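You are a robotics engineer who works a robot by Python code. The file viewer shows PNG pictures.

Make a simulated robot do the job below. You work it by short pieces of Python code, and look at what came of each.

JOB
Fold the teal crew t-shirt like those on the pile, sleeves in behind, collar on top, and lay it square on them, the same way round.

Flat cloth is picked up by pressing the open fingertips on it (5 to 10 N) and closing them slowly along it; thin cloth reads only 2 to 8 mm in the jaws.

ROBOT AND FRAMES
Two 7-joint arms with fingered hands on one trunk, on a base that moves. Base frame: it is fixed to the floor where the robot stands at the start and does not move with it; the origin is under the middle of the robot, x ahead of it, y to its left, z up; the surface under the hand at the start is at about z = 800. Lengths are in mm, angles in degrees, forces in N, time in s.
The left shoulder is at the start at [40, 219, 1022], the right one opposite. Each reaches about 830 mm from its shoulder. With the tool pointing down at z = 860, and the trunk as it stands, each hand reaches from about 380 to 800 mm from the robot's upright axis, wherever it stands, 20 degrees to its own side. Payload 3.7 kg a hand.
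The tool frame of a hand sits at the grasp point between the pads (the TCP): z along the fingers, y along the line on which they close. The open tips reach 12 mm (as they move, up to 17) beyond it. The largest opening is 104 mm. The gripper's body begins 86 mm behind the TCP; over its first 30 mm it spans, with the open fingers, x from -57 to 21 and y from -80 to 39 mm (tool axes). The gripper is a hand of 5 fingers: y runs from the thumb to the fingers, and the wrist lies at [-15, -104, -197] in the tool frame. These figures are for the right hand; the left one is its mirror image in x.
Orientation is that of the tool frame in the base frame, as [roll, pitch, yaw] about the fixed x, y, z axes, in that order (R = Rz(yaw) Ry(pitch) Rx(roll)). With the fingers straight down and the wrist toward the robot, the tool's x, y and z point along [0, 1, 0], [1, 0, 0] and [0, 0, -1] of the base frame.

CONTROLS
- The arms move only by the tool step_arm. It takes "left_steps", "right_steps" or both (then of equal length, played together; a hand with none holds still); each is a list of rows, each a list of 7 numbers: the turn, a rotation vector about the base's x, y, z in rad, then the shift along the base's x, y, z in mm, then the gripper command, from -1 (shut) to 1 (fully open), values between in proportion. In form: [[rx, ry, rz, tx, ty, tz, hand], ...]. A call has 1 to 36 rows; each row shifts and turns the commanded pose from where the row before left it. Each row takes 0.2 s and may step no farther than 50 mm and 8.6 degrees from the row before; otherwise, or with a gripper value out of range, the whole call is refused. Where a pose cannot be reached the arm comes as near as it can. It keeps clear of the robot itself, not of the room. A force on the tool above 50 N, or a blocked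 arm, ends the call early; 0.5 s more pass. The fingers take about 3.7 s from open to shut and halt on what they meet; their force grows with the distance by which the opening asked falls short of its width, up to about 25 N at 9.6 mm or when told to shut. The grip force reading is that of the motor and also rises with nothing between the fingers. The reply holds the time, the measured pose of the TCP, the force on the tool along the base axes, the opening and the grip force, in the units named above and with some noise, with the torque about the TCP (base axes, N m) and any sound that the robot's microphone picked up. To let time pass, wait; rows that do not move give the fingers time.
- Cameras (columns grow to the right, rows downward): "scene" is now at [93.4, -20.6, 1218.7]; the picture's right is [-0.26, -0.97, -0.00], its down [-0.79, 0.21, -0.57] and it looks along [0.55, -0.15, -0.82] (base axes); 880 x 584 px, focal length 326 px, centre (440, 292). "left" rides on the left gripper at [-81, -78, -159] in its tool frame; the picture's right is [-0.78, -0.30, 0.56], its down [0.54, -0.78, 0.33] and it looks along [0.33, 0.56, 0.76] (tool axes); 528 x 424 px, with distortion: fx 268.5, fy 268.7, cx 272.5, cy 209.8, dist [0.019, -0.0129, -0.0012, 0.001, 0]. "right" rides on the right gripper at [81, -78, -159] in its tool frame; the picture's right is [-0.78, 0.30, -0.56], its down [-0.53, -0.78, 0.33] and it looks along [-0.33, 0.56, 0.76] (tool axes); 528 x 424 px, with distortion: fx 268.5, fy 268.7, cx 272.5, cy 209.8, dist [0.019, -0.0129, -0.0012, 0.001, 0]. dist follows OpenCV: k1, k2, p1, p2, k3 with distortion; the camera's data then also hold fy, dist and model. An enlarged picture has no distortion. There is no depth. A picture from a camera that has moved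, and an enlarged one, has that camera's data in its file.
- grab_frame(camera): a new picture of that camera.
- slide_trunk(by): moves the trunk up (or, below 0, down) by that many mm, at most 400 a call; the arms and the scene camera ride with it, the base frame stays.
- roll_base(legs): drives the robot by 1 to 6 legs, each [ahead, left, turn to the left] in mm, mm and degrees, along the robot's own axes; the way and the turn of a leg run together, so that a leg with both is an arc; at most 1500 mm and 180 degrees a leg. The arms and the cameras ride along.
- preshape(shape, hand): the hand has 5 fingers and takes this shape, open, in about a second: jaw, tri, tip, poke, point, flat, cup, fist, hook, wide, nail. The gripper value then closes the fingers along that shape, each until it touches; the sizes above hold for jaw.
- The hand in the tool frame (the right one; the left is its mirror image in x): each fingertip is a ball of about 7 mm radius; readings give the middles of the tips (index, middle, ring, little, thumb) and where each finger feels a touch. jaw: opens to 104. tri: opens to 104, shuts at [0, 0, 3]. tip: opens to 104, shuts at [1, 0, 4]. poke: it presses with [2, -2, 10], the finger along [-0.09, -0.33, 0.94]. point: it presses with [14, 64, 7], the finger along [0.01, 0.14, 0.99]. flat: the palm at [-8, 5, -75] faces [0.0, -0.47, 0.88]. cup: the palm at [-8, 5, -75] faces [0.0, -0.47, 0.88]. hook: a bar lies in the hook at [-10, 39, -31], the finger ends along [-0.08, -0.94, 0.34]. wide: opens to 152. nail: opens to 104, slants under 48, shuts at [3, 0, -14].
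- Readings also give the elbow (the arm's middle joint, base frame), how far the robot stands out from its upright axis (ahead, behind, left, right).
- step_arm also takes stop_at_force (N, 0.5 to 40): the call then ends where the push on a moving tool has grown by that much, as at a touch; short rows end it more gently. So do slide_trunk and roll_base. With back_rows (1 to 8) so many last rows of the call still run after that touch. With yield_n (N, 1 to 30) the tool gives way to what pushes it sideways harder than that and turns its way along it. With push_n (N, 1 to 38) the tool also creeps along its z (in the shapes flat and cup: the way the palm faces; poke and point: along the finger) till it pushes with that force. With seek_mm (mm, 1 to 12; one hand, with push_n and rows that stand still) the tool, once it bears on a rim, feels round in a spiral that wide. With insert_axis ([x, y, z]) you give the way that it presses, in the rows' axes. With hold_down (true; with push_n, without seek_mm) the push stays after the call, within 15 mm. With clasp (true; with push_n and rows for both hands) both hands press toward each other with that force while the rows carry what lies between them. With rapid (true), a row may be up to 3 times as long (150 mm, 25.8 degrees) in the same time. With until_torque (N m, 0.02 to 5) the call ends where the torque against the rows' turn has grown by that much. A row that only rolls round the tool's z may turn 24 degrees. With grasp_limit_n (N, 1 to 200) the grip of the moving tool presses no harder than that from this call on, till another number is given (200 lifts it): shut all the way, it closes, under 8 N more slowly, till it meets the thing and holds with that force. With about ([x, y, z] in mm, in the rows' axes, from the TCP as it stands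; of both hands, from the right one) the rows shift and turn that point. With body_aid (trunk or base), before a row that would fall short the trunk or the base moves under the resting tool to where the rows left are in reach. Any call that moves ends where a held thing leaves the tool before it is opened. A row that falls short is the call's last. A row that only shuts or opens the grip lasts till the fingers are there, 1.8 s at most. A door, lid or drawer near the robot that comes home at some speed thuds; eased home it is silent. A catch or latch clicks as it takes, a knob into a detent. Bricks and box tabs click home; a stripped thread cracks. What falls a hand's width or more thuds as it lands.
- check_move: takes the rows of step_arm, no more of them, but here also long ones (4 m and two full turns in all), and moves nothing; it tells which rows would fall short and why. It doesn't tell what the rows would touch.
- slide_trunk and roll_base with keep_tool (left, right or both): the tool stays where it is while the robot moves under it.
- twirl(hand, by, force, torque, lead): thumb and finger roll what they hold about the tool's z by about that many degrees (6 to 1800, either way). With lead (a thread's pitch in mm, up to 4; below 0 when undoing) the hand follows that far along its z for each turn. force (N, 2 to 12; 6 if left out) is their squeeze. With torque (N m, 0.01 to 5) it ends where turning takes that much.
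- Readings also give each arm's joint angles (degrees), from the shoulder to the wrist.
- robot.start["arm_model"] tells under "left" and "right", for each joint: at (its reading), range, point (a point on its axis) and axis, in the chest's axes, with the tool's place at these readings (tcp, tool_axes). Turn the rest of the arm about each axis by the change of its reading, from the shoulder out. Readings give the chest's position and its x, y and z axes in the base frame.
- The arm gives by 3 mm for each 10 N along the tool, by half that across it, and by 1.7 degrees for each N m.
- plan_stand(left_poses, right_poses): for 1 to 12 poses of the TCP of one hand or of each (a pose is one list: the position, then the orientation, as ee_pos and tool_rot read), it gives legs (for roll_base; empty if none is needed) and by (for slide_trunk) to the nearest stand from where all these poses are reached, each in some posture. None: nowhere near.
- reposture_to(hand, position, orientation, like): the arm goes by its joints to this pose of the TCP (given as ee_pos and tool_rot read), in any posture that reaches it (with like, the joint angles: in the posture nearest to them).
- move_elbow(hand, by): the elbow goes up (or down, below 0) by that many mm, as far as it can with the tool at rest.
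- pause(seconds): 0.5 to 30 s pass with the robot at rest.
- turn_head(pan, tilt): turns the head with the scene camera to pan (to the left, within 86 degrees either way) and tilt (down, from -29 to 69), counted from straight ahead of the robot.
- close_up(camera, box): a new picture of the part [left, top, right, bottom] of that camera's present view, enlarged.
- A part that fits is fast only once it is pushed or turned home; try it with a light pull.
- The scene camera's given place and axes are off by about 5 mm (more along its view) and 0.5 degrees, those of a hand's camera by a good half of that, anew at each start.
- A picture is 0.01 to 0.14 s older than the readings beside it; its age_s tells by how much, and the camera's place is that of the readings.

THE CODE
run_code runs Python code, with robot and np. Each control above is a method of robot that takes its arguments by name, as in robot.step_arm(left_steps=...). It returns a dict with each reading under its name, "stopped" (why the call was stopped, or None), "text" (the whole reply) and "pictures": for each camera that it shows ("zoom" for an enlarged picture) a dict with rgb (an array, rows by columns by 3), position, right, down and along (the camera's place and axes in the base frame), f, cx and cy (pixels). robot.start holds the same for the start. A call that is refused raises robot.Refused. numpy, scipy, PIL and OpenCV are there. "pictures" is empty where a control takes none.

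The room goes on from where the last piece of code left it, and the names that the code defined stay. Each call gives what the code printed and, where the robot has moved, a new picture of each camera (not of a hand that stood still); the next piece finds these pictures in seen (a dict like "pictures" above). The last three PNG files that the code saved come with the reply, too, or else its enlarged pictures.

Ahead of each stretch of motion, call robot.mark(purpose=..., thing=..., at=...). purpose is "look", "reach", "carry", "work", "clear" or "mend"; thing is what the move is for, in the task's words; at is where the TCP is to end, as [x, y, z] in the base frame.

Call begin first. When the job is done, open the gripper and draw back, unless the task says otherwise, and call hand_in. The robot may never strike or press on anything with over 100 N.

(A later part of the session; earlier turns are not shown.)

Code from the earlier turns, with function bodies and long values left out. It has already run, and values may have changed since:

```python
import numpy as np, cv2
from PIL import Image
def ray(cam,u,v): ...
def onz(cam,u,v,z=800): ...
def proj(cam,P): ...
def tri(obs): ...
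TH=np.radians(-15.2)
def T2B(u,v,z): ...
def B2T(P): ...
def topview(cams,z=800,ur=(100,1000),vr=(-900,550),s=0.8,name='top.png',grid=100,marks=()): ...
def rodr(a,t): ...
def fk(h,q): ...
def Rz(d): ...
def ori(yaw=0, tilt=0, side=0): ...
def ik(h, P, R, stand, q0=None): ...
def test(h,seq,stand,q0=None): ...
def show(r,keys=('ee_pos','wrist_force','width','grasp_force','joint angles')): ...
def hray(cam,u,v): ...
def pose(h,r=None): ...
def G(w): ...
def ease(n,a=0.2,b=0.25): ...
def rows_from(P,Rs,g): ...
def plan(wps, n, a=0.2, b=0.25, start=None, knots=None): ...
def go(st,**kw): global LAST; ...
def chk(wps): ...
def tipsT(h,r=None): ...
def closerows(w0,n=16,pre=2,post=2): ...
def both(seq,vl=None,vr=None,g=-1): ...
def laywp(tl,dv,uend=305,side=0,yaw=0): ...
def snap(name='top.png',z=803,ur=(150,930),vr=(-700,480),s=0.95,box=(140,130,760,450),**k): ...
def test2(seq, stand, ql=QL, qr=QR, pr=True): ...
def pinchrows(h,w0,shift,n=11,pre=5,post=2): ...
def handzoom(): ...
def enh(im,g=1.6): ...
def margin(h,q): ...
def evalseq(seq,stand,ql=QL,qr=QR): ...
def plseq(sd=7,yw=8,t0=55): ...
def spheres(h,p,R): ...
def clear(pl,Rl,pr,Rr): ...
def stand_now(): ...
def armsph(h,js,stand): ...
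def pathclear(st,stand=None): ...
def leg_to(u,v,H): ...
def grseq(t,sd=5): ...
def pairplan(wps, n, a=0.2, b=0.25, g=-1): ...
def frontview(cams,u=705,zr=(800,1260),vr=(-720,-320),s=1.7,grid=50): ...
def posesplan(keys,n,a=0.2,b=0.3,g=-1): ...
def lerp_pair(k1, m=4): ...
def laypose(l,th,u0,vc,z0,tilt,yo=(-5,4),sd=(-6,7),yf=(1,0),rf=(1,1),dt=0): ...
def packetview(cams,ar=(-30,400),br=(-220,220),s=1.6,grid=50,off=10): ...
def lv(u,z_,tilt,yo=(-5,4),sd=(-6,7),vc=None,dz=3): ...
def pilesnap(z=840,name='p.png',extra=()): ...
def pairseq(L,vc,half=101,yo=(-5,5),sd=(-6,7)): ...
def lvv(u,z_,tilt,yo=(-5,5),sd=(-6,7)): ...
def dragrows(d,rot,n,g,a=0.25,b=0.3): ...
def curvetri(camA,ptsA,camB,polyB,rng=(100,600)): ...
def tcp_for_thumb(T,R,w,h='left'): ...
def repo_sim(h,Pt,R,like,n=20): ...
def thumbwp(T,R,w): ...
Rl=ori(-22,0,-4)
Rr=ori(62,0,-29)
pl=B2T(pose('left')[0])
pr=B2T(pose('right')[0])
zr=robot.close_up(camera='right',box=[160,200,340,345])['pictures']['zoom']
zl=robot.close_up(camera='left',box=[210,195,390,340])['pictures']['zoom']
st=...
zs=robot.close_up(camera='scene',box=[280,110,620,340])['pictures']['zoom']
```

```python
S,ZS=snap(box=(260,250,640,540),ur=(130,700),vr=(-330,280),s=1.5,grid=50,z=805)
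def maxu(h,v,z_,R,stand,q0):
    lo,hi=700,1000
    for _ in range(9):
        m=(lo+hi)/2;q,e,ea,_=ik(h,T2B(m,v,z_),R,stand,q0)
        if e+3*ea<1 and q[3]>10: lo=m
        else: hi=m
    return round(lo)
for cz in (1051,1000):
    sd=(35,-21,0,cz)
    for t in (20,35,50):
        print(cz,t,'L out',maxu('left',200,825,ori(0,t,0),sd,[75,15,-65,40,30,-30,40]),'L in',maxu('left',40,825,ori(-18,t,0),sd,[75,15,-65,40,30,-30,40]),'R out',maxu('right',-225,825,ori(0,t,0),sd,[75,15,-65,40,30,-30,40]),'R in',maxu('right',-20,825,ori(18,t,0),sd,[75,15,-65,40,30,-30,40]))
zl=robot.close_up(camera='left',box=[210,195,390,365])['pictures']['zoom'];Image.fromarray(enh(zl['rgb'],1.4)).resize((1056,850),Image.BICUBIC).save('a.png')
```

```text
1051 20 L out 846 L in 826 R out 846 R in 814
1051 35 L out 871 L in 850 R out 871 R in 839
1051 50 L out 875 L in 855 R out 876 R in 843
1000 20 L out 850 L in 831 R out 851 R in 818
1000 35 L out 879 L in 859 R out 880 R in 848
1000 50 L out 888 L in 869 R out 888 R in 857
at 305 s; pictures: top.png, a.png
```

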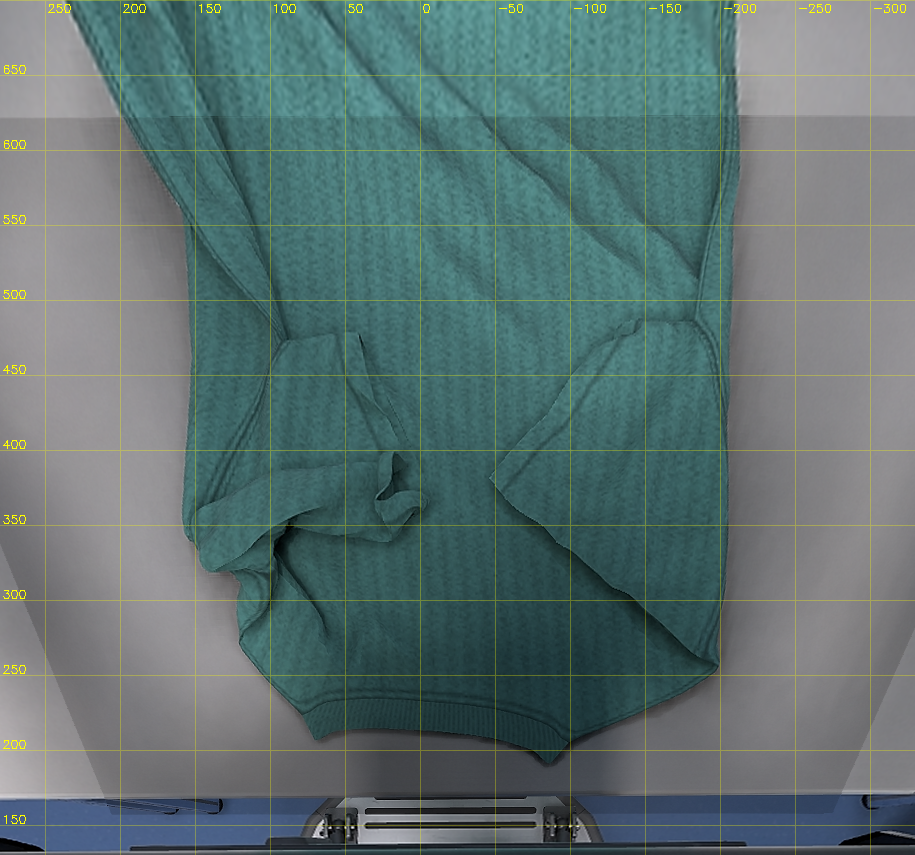

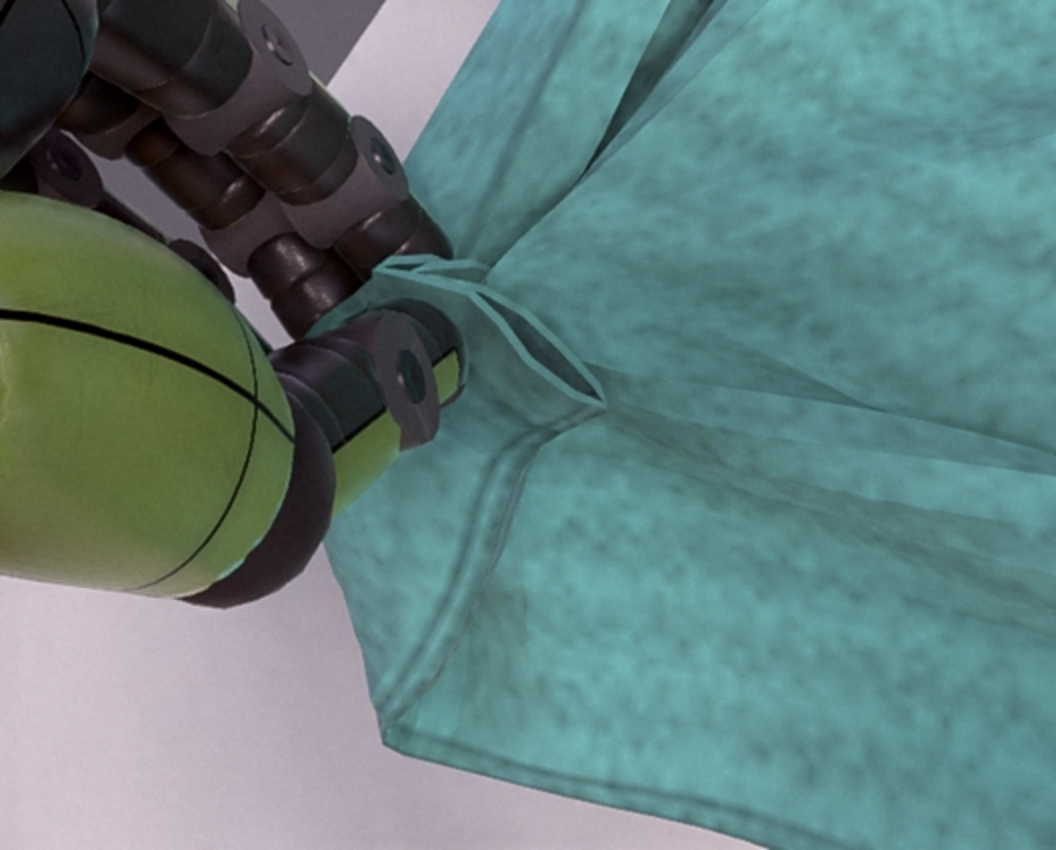

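```python
Rl=ori(-42,22,-32);print((Rz(-np.degrees(TH))@Rl).round(2))
st=plan({'left':[(757,178,888,ori(-36,15,-16),-1),(765,170,852,Rl,-1)],'right':[(802,-223,900,ori(38,18,-14),-1),(845,-226,868,ori(25,32,-8),-1)]},9,0.25,0.35)
print(robot.check_move(**st)['text'].split('fingertips')[0])
r=go(st)
st=plan({'left':[(762,196,853,Rl,-1)]},10,0.3,0.1)
st['left_steps']=[[0,0,0,0,0,0,-1]]*3+st['left_steps']
r=go(st,grasp_limit_n=2.5)
zl=robot.close_up(camera='left',box=[210,195,390,365])['pictures']['zoom'];Image.fromarray(enh(zl['rgb'],1.4)).resize((1056,850),Image.BICUBIC).save('a.png')
zs=robot.close_up(camera='scene',box=[300,140,600,340])['pictures']['zoom'];Image.fromarray(enh(zs['rgb'],1.3)).save('b.png')
```

```text
[[ 0.57  0.82 -0.05]
 [ 0.63 -0.47 -0.62]
 [-0.53  0.32 -0.79]]
left hand would fall short: row 5, 6, 7, 8 (row 5: joint 4 at its end (1 is at the shoulder); short by 5.0 mm and 2.0 degrees; no clear posture reaches the last pose from here; it does with the base 100.0 mm ahead and 0.0 to the left; it does with the tool turned by [-1.0, -24.0, 18.0] degrees about the base axes; with body_aid the robot looks for a place from which the rows are in reach)
left 
stopped: None clock 306.0
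left T [759.6 177.7 883.7] y [ 0.82 -0.51  0.26] z [ 0.04 -0.4  -0.92] F [ 0.5 -2.7 -0.4] w 5.3 g 24.6 q [ 87.  13. -46.   4.  97. -66. -50.]
right T [ 813.5 -225.7  891.8] y [0.72 0.6  0.35] z [ 0.41  0.03 -0.91] F [-0.3  2.2 -1. ] w 2.8 g 25.1 q [ 78.  21. -53.  37.  78. -44. -40.]
base [ 35.2 -21.3] -0.2 chest z 1051.7 out [820.0, 400.0, 410.0, 390.0]
stopped: None clock 308.2
left T [757.2 179.4 881.3] y [ 0.82 -0.51  0.26] z [ 0.03 -0.41 -0.91] F [ 0.2 -1.2 -0.2] w 0.0 g 2.6 q [ 87.  13. -45.   4.  97. -66. -50.]
right T [ 813.7 -226.   891.7] y [0.72 0.6  0.35] z [ 0.41  0.03 -0.91] F [-0.1  0.9 -0.3] w 2.3 g 25.1 q [ 78.  21. -53.  37.  78. -44. -40.]
base [ 35.2 -21.3] -0.2 chest z 1051.4 out [820.0, 400.0, 410.0, 390.0]
at 310 s; pictures: scene, right, left, a.png, b.png
```

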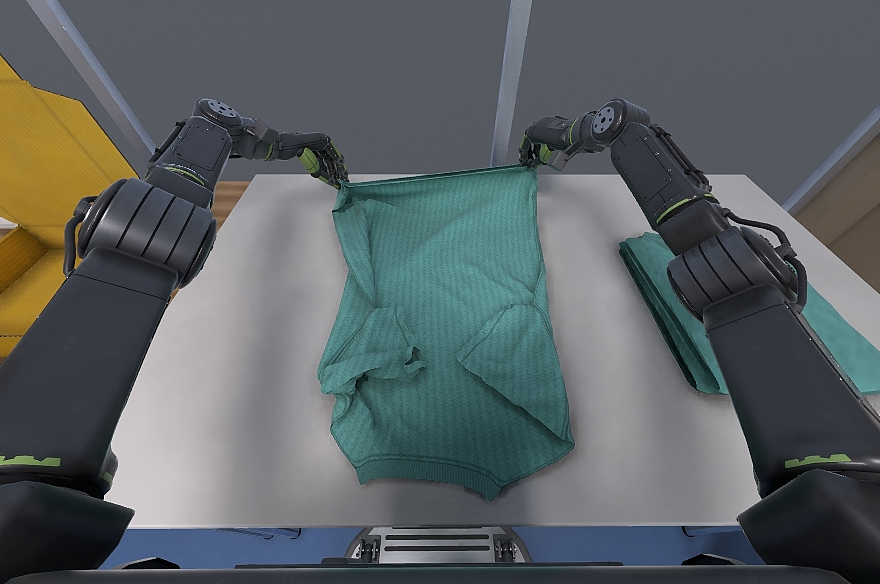

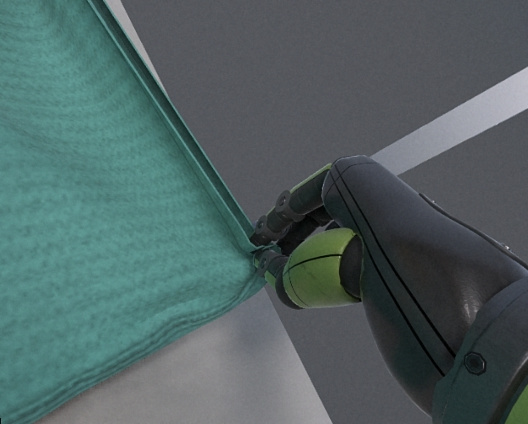

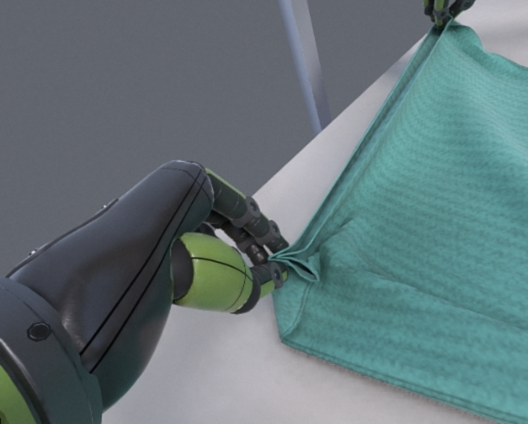

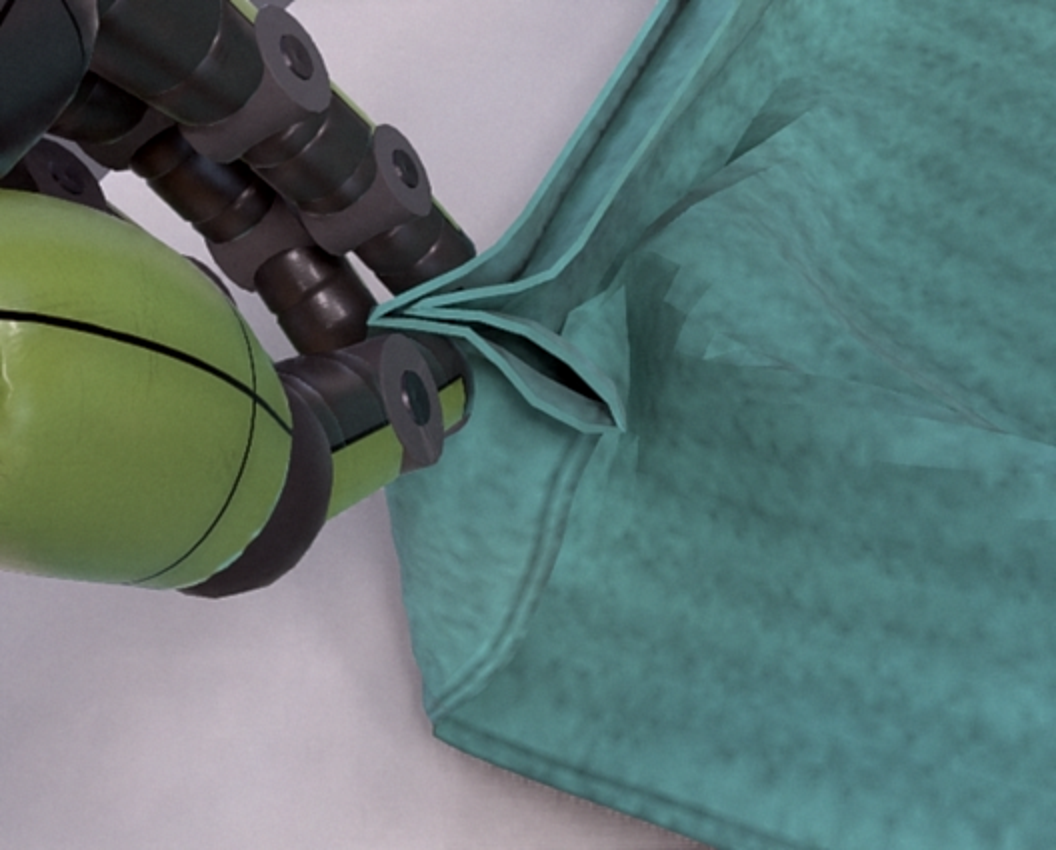

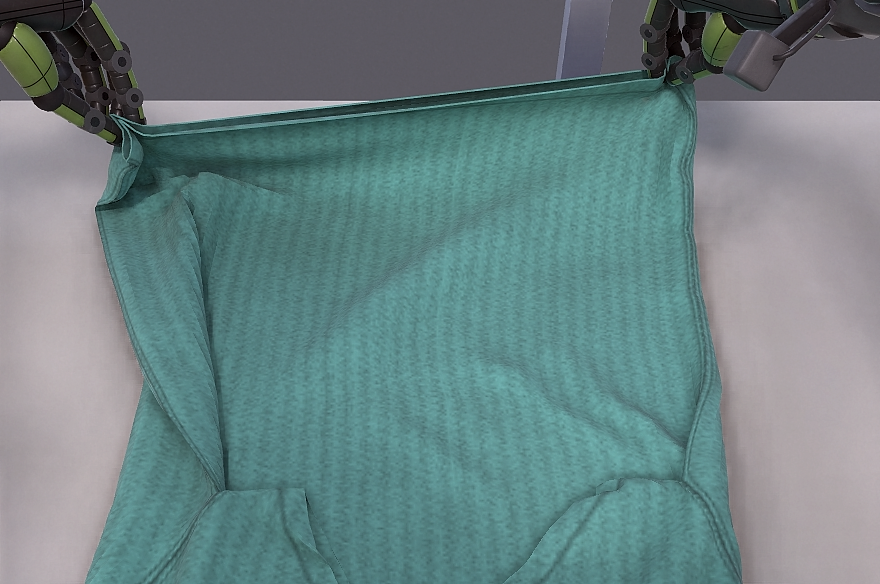

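```python
def sgo(st,minclear=15,**kw):
    t=robot.check_move(**st)['text'].split('fingertips')[0]
    c=min(x[0] for x in pathclear(st))
    if 'every row is in reach' not in t or c<minclear:
        print('NOT RUN',c,t);return None
    print('clear',c);return go(st,**kw)
st=plan({'left':[(800,182,876,ori(-20,28,-8),-1),(866,181,826,ori(-6,40,0),-1)],'right':[(828,-226,876,ori(24,30,-6),-1),(866,-226,828,ori(8,40,0),-1)]},10,0.25,0.35)
robot.mark(purpose='work',thing='teal crew t-shirt (lay the hem flat)',at=[float(x) for x in T2B(866,181,826)])
r=sgo(st,grasp_limit_n=200)
S,ZS=snap(box=(280,150,620,380),ur=(150,930),vr=(-330,300),s=1.25,grid=50,z=805)
```

```text
clear 231
stopped: None clock 314.0
left T [864.4 181.4 824.6] y [ 0.76 -0.07  0.64] z [ 0.64 -0.07 -0.77] F [ 0.2 -1.9  0.1] w 0.0 g 25.7 q [ 68.  12. -51.  28.  31.  -9.  21.]
right T [ 867.1 -225.8  828.3] y [0.76 0.1  0.64] z [ 0.64  0.09 -0.77] F [-0.2  1.2 -0.8] w 2.3 g 25.0 q [ 70.  12. -53.  25.  51.  -7.   1.]
base [ 35.2 -21.3] -0.2 chest z 1051.3 out [860.0, 400.0, 340.0, 340.0]
at 315 s; pictures: scene, right, left, top.png
```

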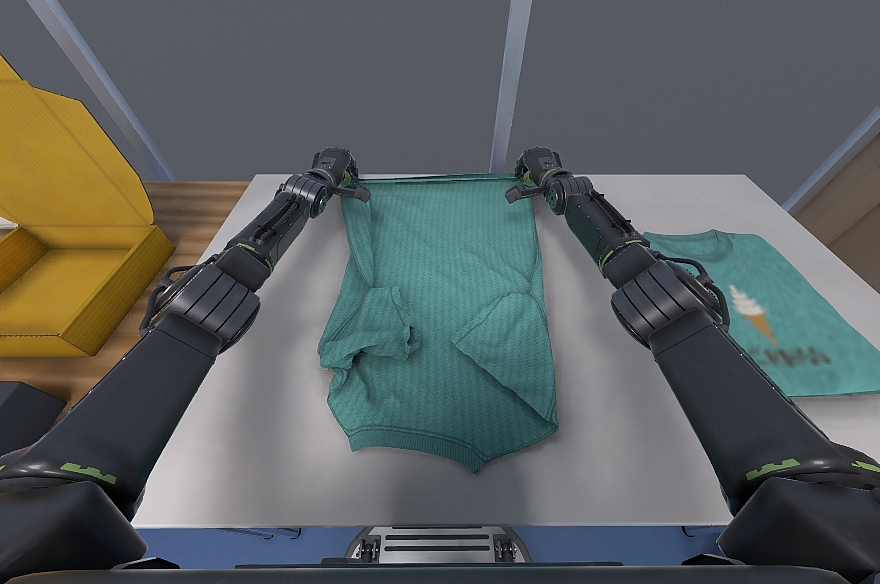

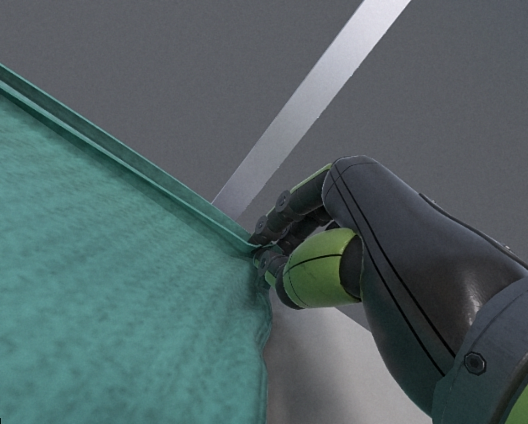

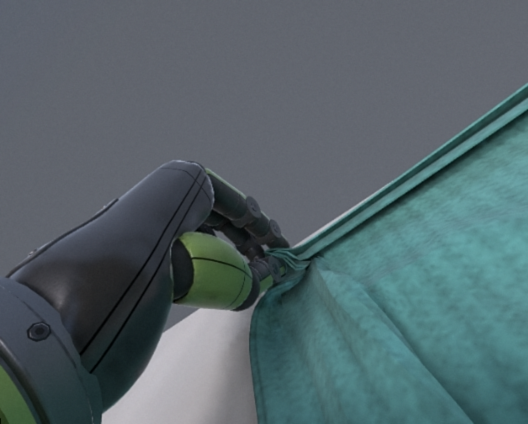

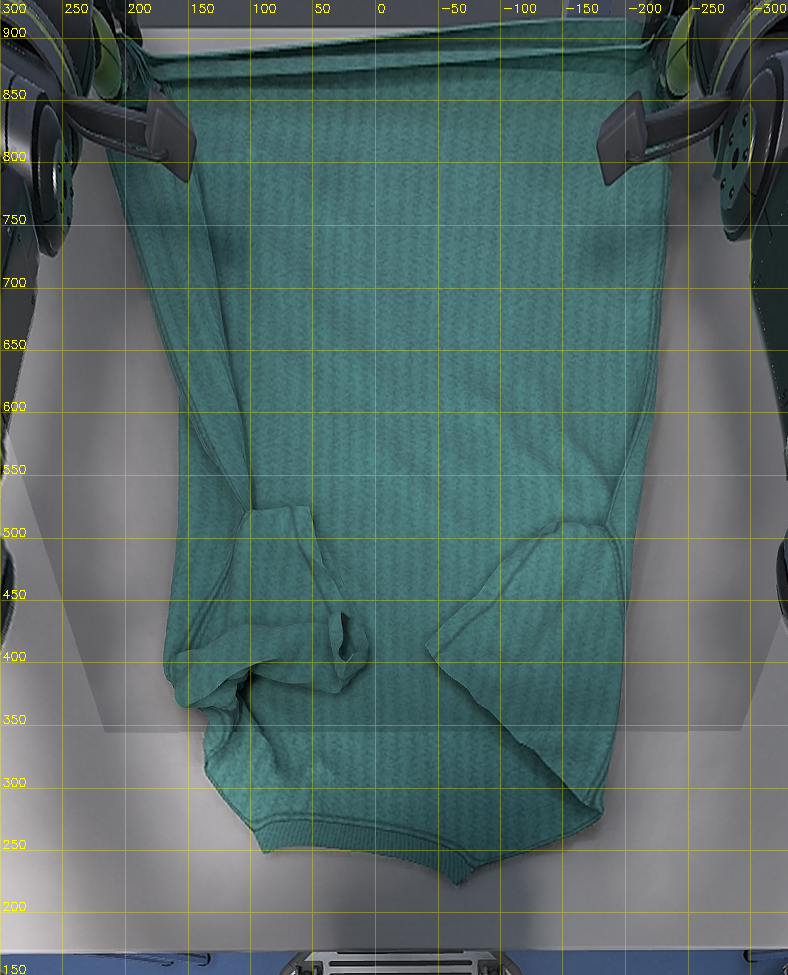

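```python
st=plan({'left':[(862,160,852,ori(-10,38,0),-1),(858,124,868,ori(-16,36,0),-1),(852,92,848,ori(-21,35,0),-1),(848,73,824,ori(-24,35,0),-1)],
         'right':[(862,-192,866,ori(11,38,0),-1),(856,-143,892,ori(16,36,0),-1),(848,-94,860,ori(21,35,0),-1),(844,-65,827,ori(24,35,0),-1)]},14,0.2,0.25)
robot.mark(purpose='work',thing='teal crew t-shirt (fold the hem corners in)',at=[float(x) for x in T2B(848,73,824)])
r=sgo(st)
if r: S,ZS=snap(box=(280,150,620,380),ur=(150,930),vr=(-330,300),s=1.25,grid=50,z=805)
```

```text
clear 63
stopped: None clock 320.5
left T [849.5  72.9 824.5] y [ 0.74 -0.34  0.58] z [ 0.53 -0.23 -0.82] F [0.5 0.7 2.1] w 0.0 g 25.1 q [ 76.   0. -45.   8. 106. -20. -66.]
right T [843.9 -64.2 826.3] y [0.75 0.34 0.57] z [ 0.52  0.23 -0.82] F [-0.4 -1.6 -0.6] w 2.3 g 24.7 q [ 74.  -4. -42.  14.  80. -17. -44.]
base [ 35.2 -21.3] -0.2 chest z 1050.5 out [850.0, 400.0, 280.0, 280.0]
at 322 s; pictures: scene, right, left, top.png
```

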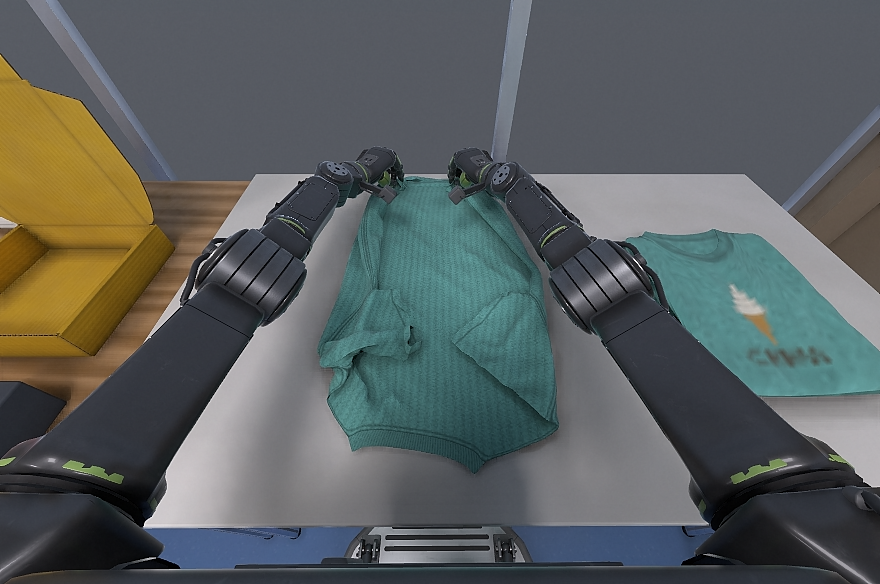

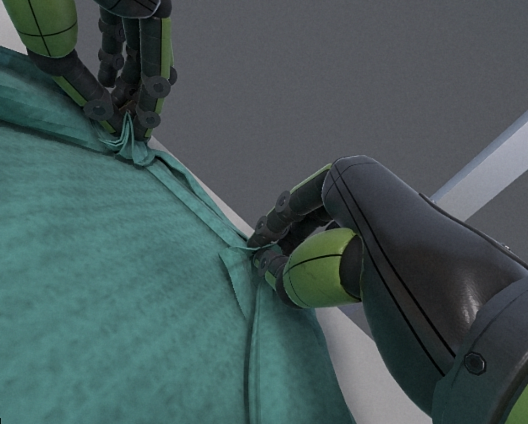

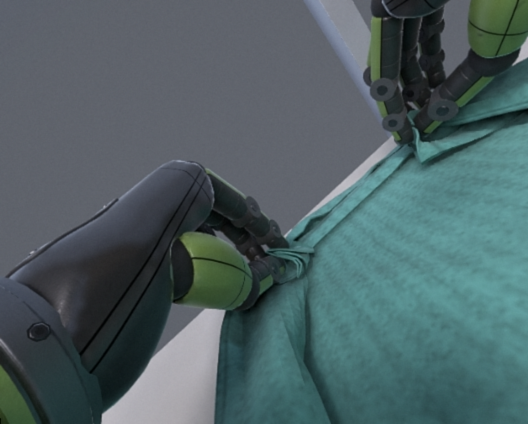

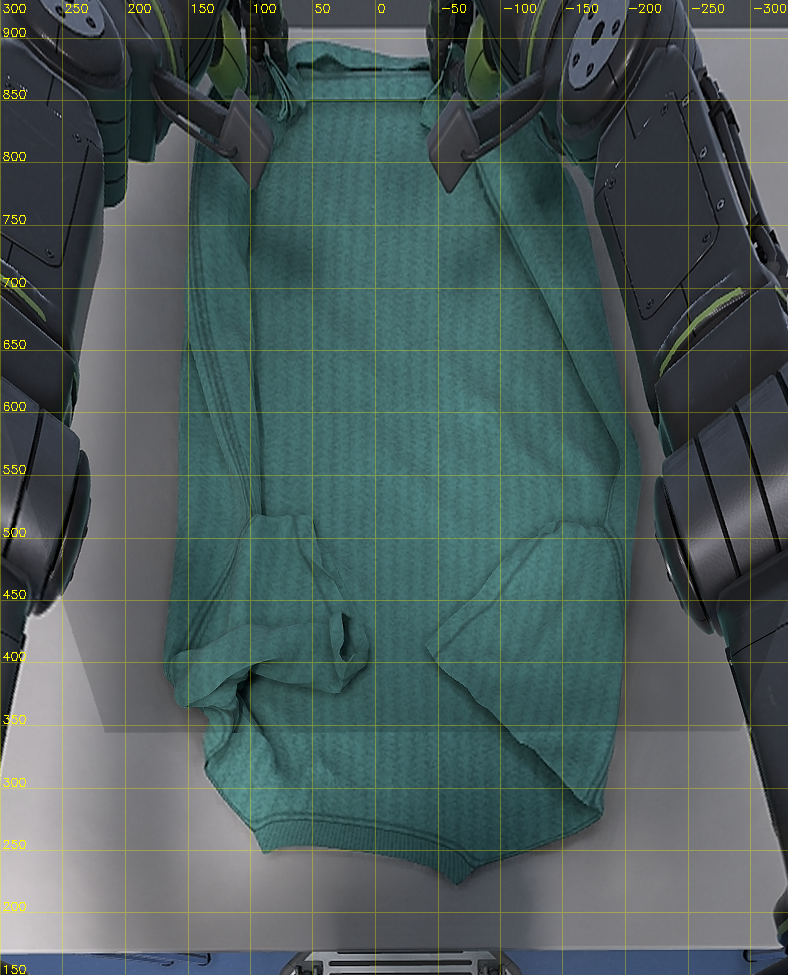

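```python
st=plan({'left':[(846,73,828,ori(-24,35,0),G(18)),(838,76,848,ori(-24,33,0),G(30)),(740,130,915,ori(-30,20,0),G(36)),(560,190,935,ori(-45,5,0),G(36))],
         'right':[(841,-64,830,ori(24,35,0),G(18)),(834,-67,850,ori(24,33,0),G(30)),(740,-130,917,ori(30,20,0),G(36)),(560,-210,935,ori(45,5,0),G(36))]},20,0.0,0.2,knots=np.array([0,0.2,0.35,0.62,1.0]))
robot.mark(purpose='reach',thing='teal crew t-shirt (sleeves)',at=[float(x) for x in T2B(405,25,830)])
r=sgo(st)
if r:
    S,ZS=snap(box=(280,150,620,380),ur=(150,930),vr=(-330,300),s=1.25,grid=50,z=805)
    za=robot.close_up(camera='scene',box=[305,275,485,425])['pictures']['zoom'];Image.fromarray(enh(za['rgb'],1.4)).save('a.png')
```

```text
clear 62
stopped: None clock 328.1
left T [557.6 190.  935. ] y [ 0.71 -0.7   0.08] z [ 0.06 -0.06 -1.  ] F [0.4 0.  0.1] w 34.5 g 0.0 q [ 89.  59. -75. 100.  94. -62.  -4.]
right T [ 558.6 -210.3  935.6] y [0.71 0.7  0.09] z [ 0.07  0.06 -1.  ] F [-0.1 -0.3  0.1] w 34.3 g 0.1 q [ 78.  54. -61. 102.  86. -68.   1.]
base [ 35.2 -21.3] -0.2 chest z 1051.2 out [590.0, 400.0, 550.0, 540.0]
at 328 s; pictures: scene, right, left, top.png, a.png
```

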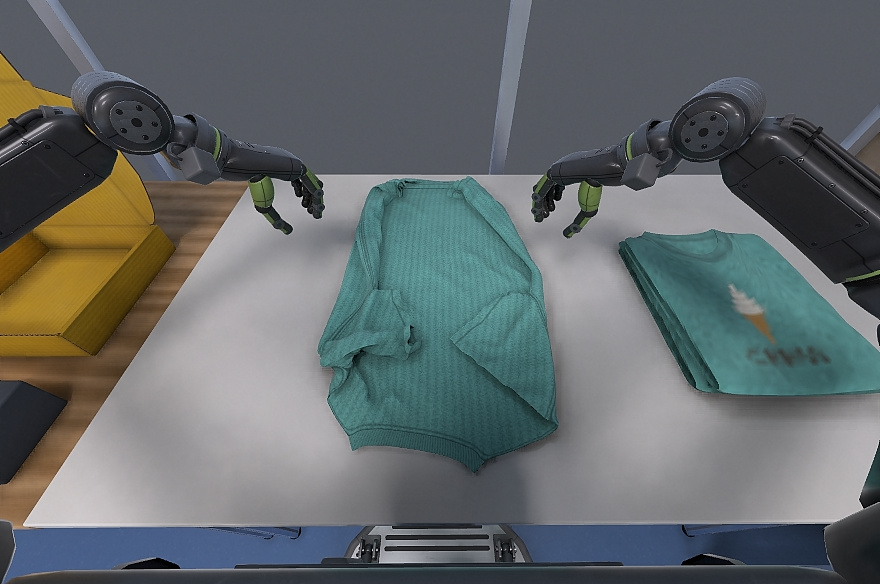

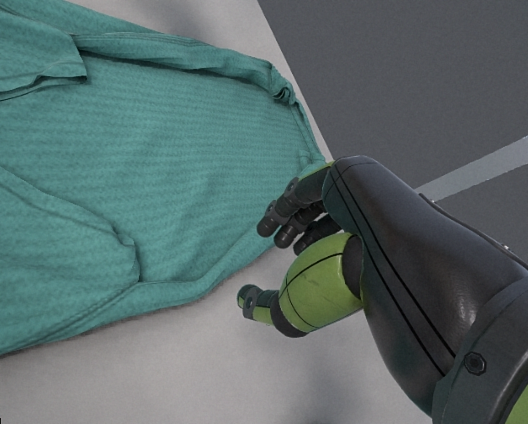

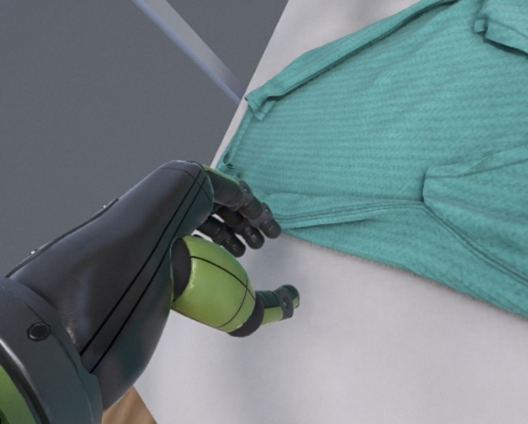

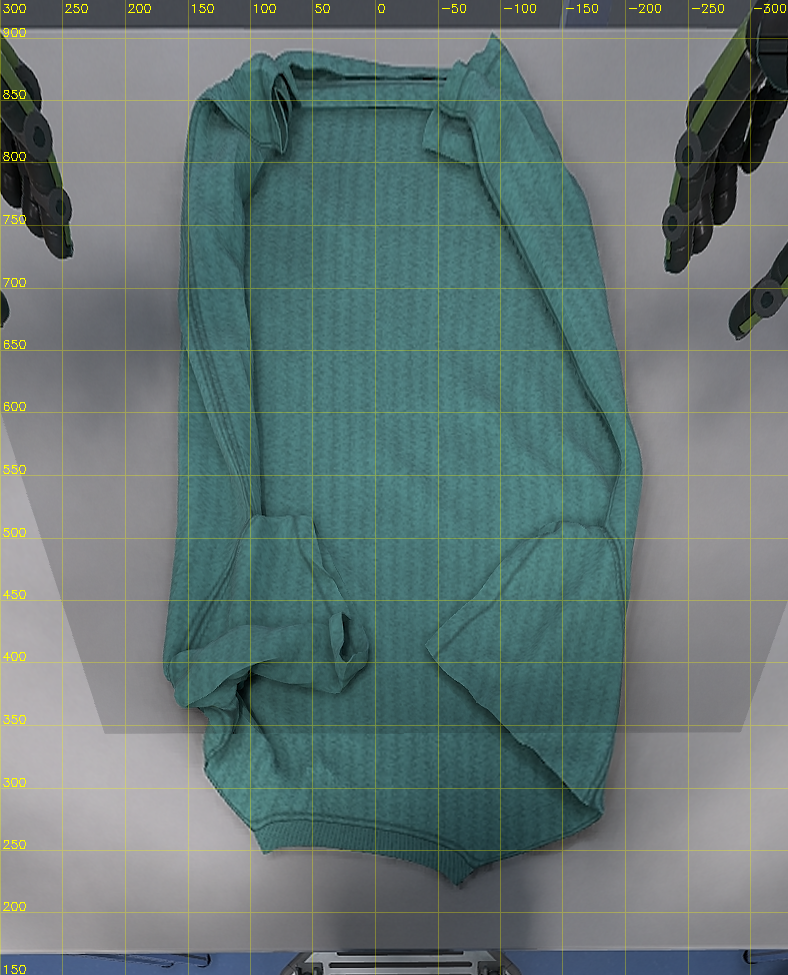

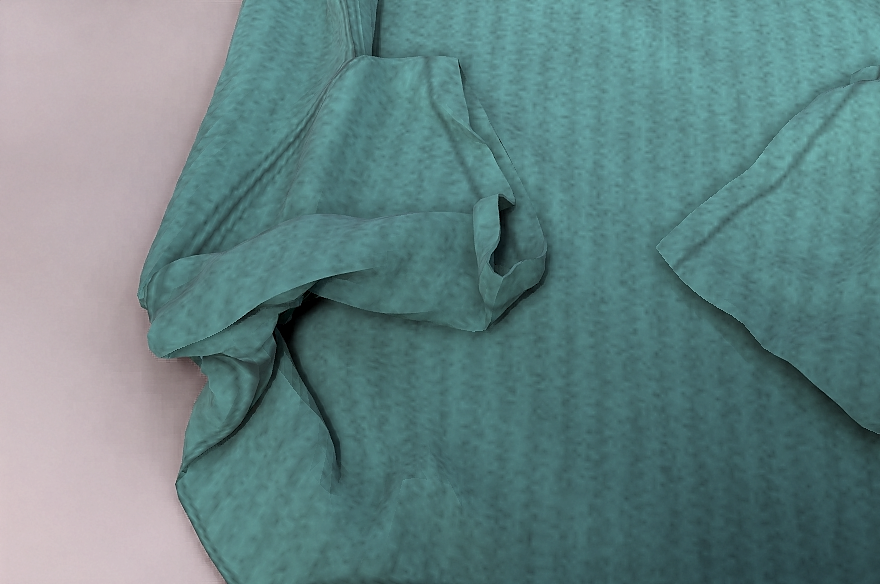

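```python
st=plan({'left':[(490,130,905,ori(-55,2,0),G(38)),(420,62,872,ori(-65,0,0),G(40))],'right':[(480,-195,905,ori(45,2,2),G(36)),(410,-175,880,ori(45,0,4),G(36))]},8,0.25,0.35)
r=sgo(st)
if r:
    zl=robot.close_up(camera='left',box=[190,160,440,360])['pictures']['zoom'];Image.fromarray(enh(zl['rgb'],1.4)).resize((1056,850),Image.BICUBIC).save('a.png')
```

```text
clear 140
stopped: None clock 330.2
left T [419.4  61.6 871.8] y [ 0.42 -0.91  0.  ] z [-0. -0. -1.] F [ 0.5 -0.1 -0.3] w 38.0 g 0.2 q [ 85.  52. -80. 125.  86. -60.   9.]
right T [ 409.5 -175.9  880.8] y [0.71 0.71 0.  ] z [-0.05  0.05 -1.  ] F [-0.1 -0.2 -0.1] w 34.3 g 0.1 q [ 70.  65. -62. 132.  81. -67.  23.]
base [ 35.2 -21.3] -0.2 chest z 1051.5 out [460.0, 400.0, 520.0, 570.0]
at 330 s; pictures: scene, right, left, a.png
```

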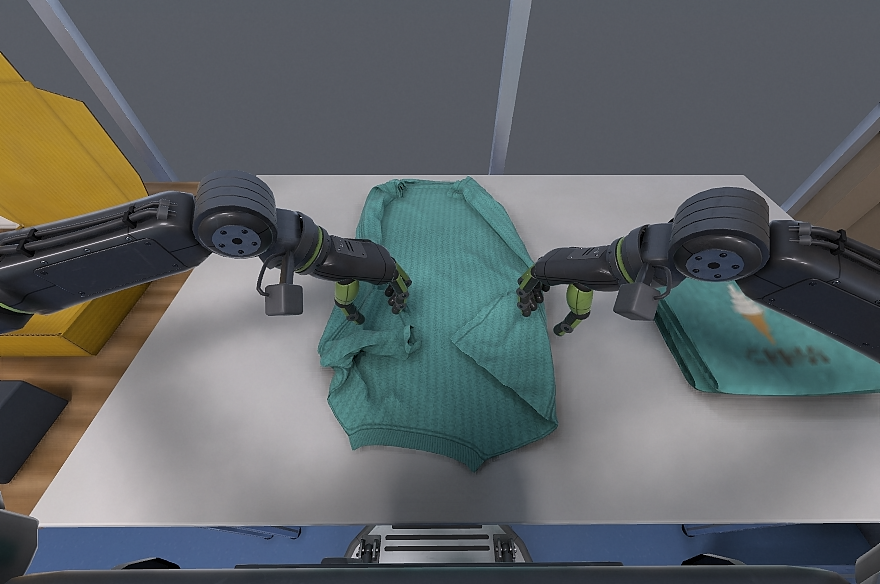

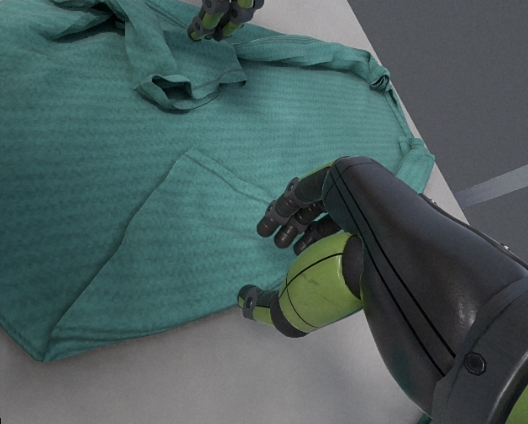

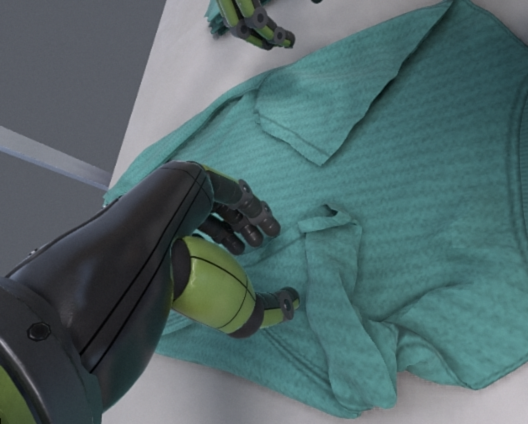

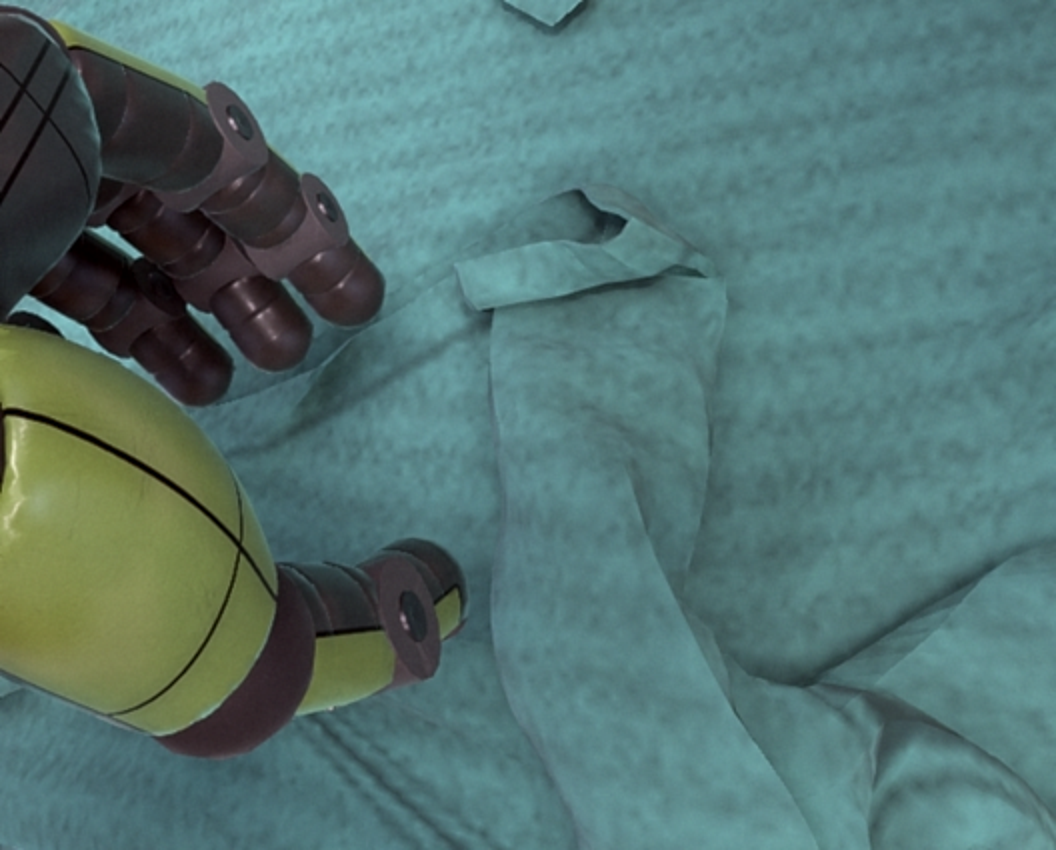

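```python
zr=robot.close_up(camera='right',box=[105,35,265,165])['pictures']['zoom'];Image.fromarray(enh(zr['rgb'],1.4)).resize((1056,850),Image.BICUBIC).save('b.png')
for a,b in (((458,265),(499,195)),((480,310),(474,207)),((716,277),(487,330)),((583,187),(547,252)),((632,220),(517,262)),((555,25),(657,246))):
    P,e=tri([(zl,a[0]/2,a[1]/2),(za,*b)]);print(B2T(P).round(1),np.round(e).ravel())
```

```text
[420.   22.6 837.5] [ 4.  1.  1. -5.]
[415.6  32.3 835.7] [ 5.  1.  1. -5.]
[373.8  25.1 814.5] [ 7.  3.  4. -7.]
[399.8   3.7 824.6] [ 0.  0.  0. -0.]
[388.2  15.1 832.8] [-4. -2. -2.  4.]
[407.3 -40.2 819. ] [ 3.  1.  1. -3.]
at 330 s; pictures: b.png
```

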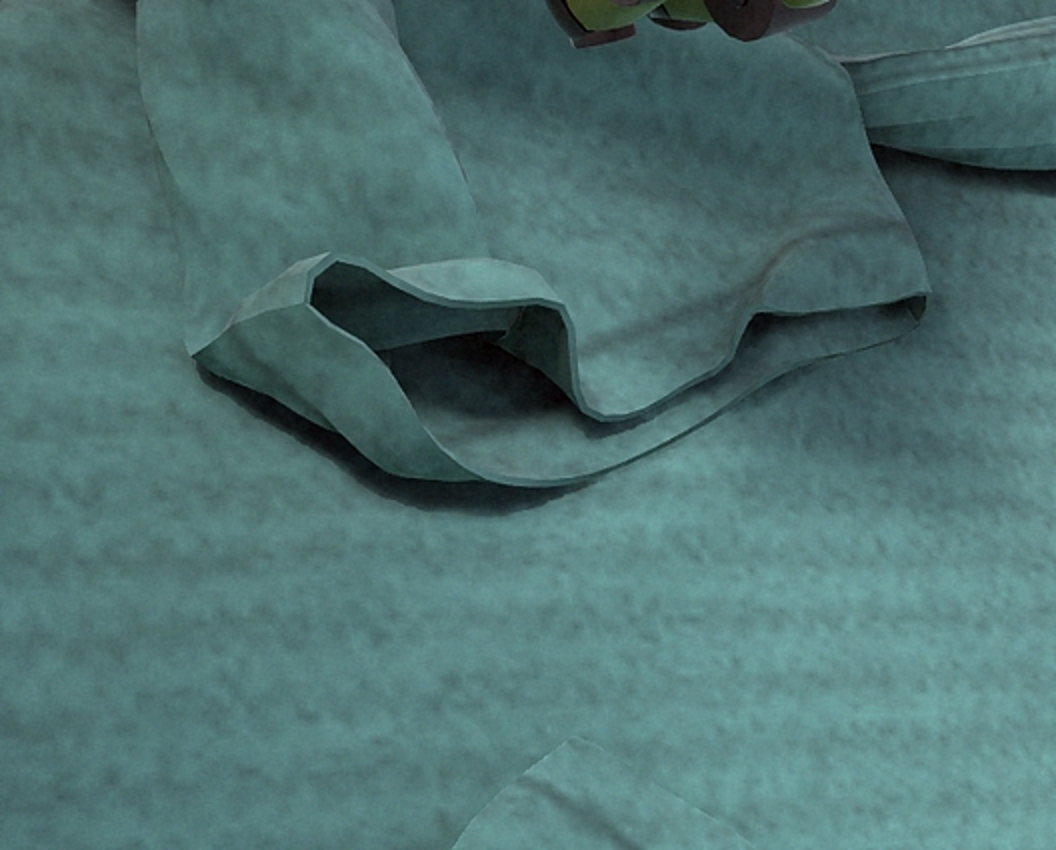

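```python
Rl=ori(-84,0,6)
st=plan({'left':[(396,34,852,ori(-79,0,4),G(44)),(389,27,819,Rl,G(44))]},7,0.25,0.4)
st['left_steps']+=closerows(44,n=9,pre=0,post=2)
robot.mark(purpose='reach',thing='teal crew t-shirt (left sleeve)',at=[float(x) for x in T2B(389,27,819)])
r=sgo(st)
if r and not r['stopped']:
    st=plan({'left':[(385,52,880,ori(-82,0,4),-1)]},4,0.3,0.2)
    robot.mark(purpose='work',thing='teal crew t-shirt (straighten the left sleeve)',at=[float(x) for x in T2B(355,260,900)])
    r=go(st)
zl=robot.close_up(camera='left',box=[190,180,440,380])['pictures']['zoom'];Image.fromarray(enh(zl['rgb'],1.4)).resize((1056,850),Image.BICUBIC).save('a.png')
```

```text
clear 109
stopped: None clock 335.4
left T [390.1  27.3 819.3] y [ 0.1  -0.99 -0.  ] z [ 0.11  0.01 -0.99] F [ 0.7 -0.2  0.4] w 2.1 g 24.7 q [ 78.  47. -84. 127.  80. -55.  -6.]
right T [ 409.6 -175.4  880.7] y [0.71 0.71 0.  ] z [-0.05  0.05 -1.  ] F [-0.4 -0.2  0.1] w 34.3 g 0.0 q [ 70.  64. -62. 132.  81. -67.  23.]
base [ 35.2 -21.3] -0.2 chest z 1051.6 out [440.0, 400.0, 500.0, 570.0]
stopped: None clock 337.0
left T [384.5  52.4 879.8] y [ 0.14 -0.99  0.  ] z [ 0.06  0.01 -1.  ] F [ 0.2  0.3 -0.2] w 1.4 g 24.6 q [ 85.  52. -79. 128.  93. -60.  -7.]
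right T [ 409.6 -175.3  880.8] y [0.71 0.71 0.  ] z [-0.05  0.05 -1.  ] F [-0.3 -0.2 -0.1] w 34.3 g 0.1 q [ 70.  65. -62. 132.  81. -67.  23.]
base [ 35.2 -21.3] -0.2 chest z 1053.1 out [440.0, 400.0, 520.0, 570.0]
at 338 s; pictures: scene, left, a.png
```

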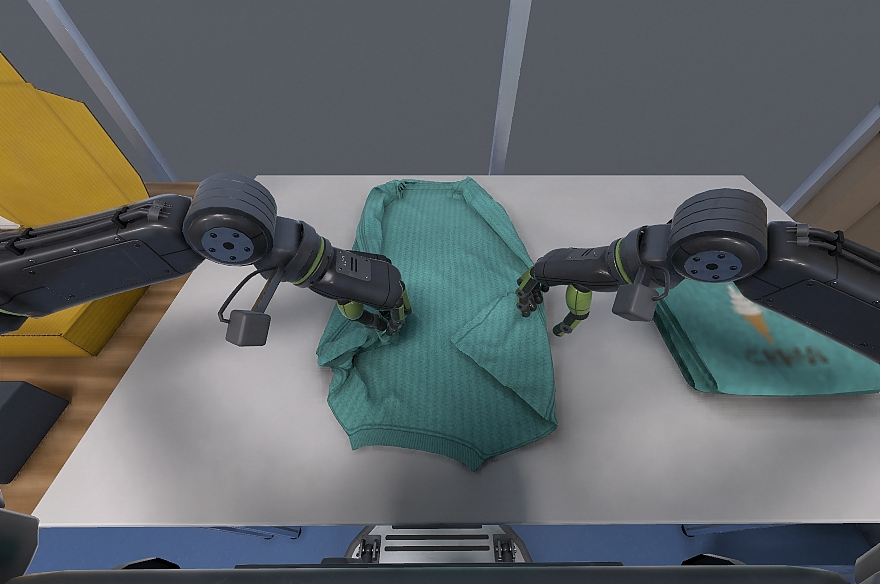

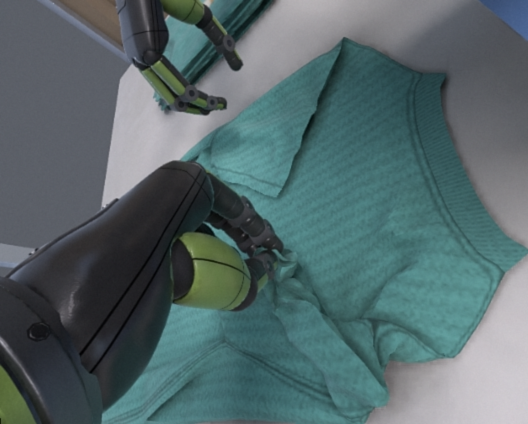

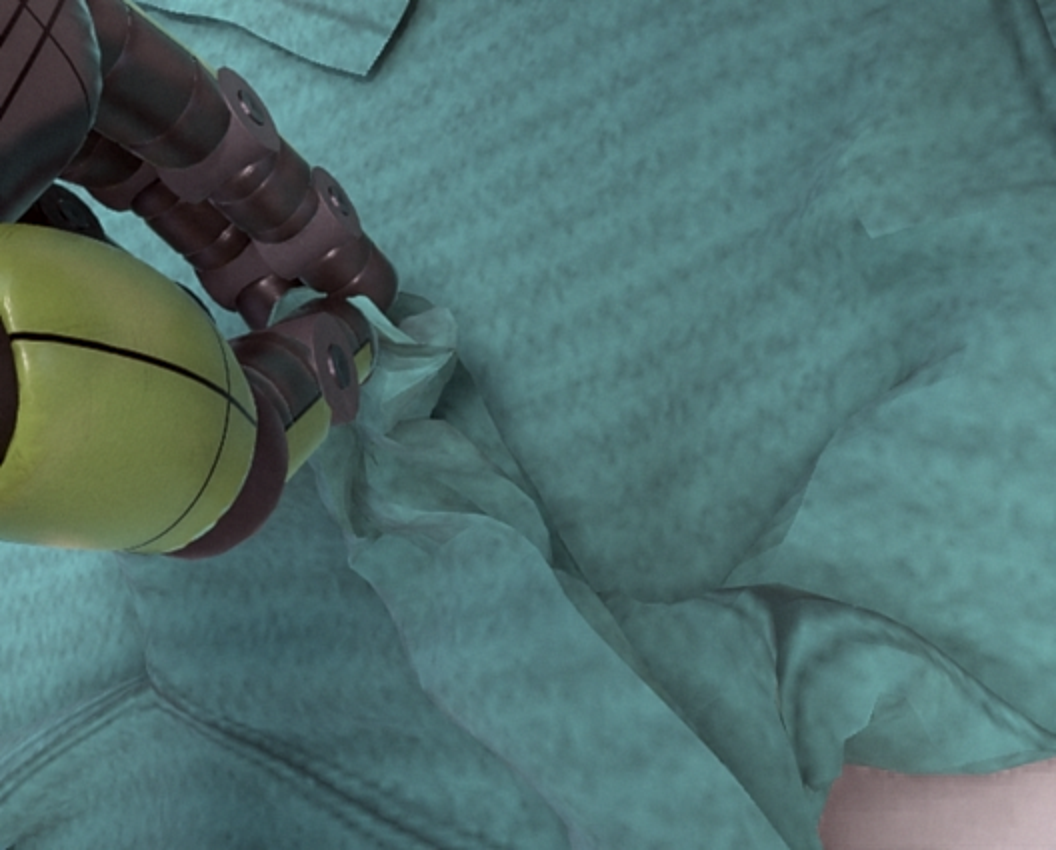

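```python
st=plan({'left':[(388,120,950,ori(-80,0,2),-1),(392,185,975,ori(-78,0,0),-1),(392,260,925,ori(-76,0,0),-1),(388,325,872,ori(-75,0,0),-1)],
         'right':[(408,-165,878,ori(45,0,4),G(36)),(404,-130,868,ori(45,0,4),G(36)),(400,-95,856,ori(45,0,4),G(36)),(398,-76,850,ori(45,0,4),G(36))]},15,0.2,0.3)
r=sgo(st)
if r: S,ZS=snap(box=(200,250,600,520),ur=(150,930),vr=(-300,400),s=1.2,grid=50,z=805)
```

```text
clear 131
stopped: None clock 342.6
left T [388.4 326.1 871.2] y [ 0.26 -0.97 -0.01] z [ 0.    0.01 -1.  ] F [ 0.7 -0.6 -0.1] w 1.2 g 24.9 q [ 77.  90. -74. 110. 122. -72. -58.]
right T [398.5 -76.1 849.5] y [ 0.71  0.71 -0.  ] z [-0.05  0.04 -1.  ] F [-0.1 -0.3  0.3] w 34.3 g 0.1 q [ 71.  45. -70. 133.  63. -73.  42.]
base [ 35.2 -21.3] -0.2 chest z 1052.1 out [430.0, 400.0, 600.0, 500.0]
at 343 s; pictures: scene, right, left, top.png
```

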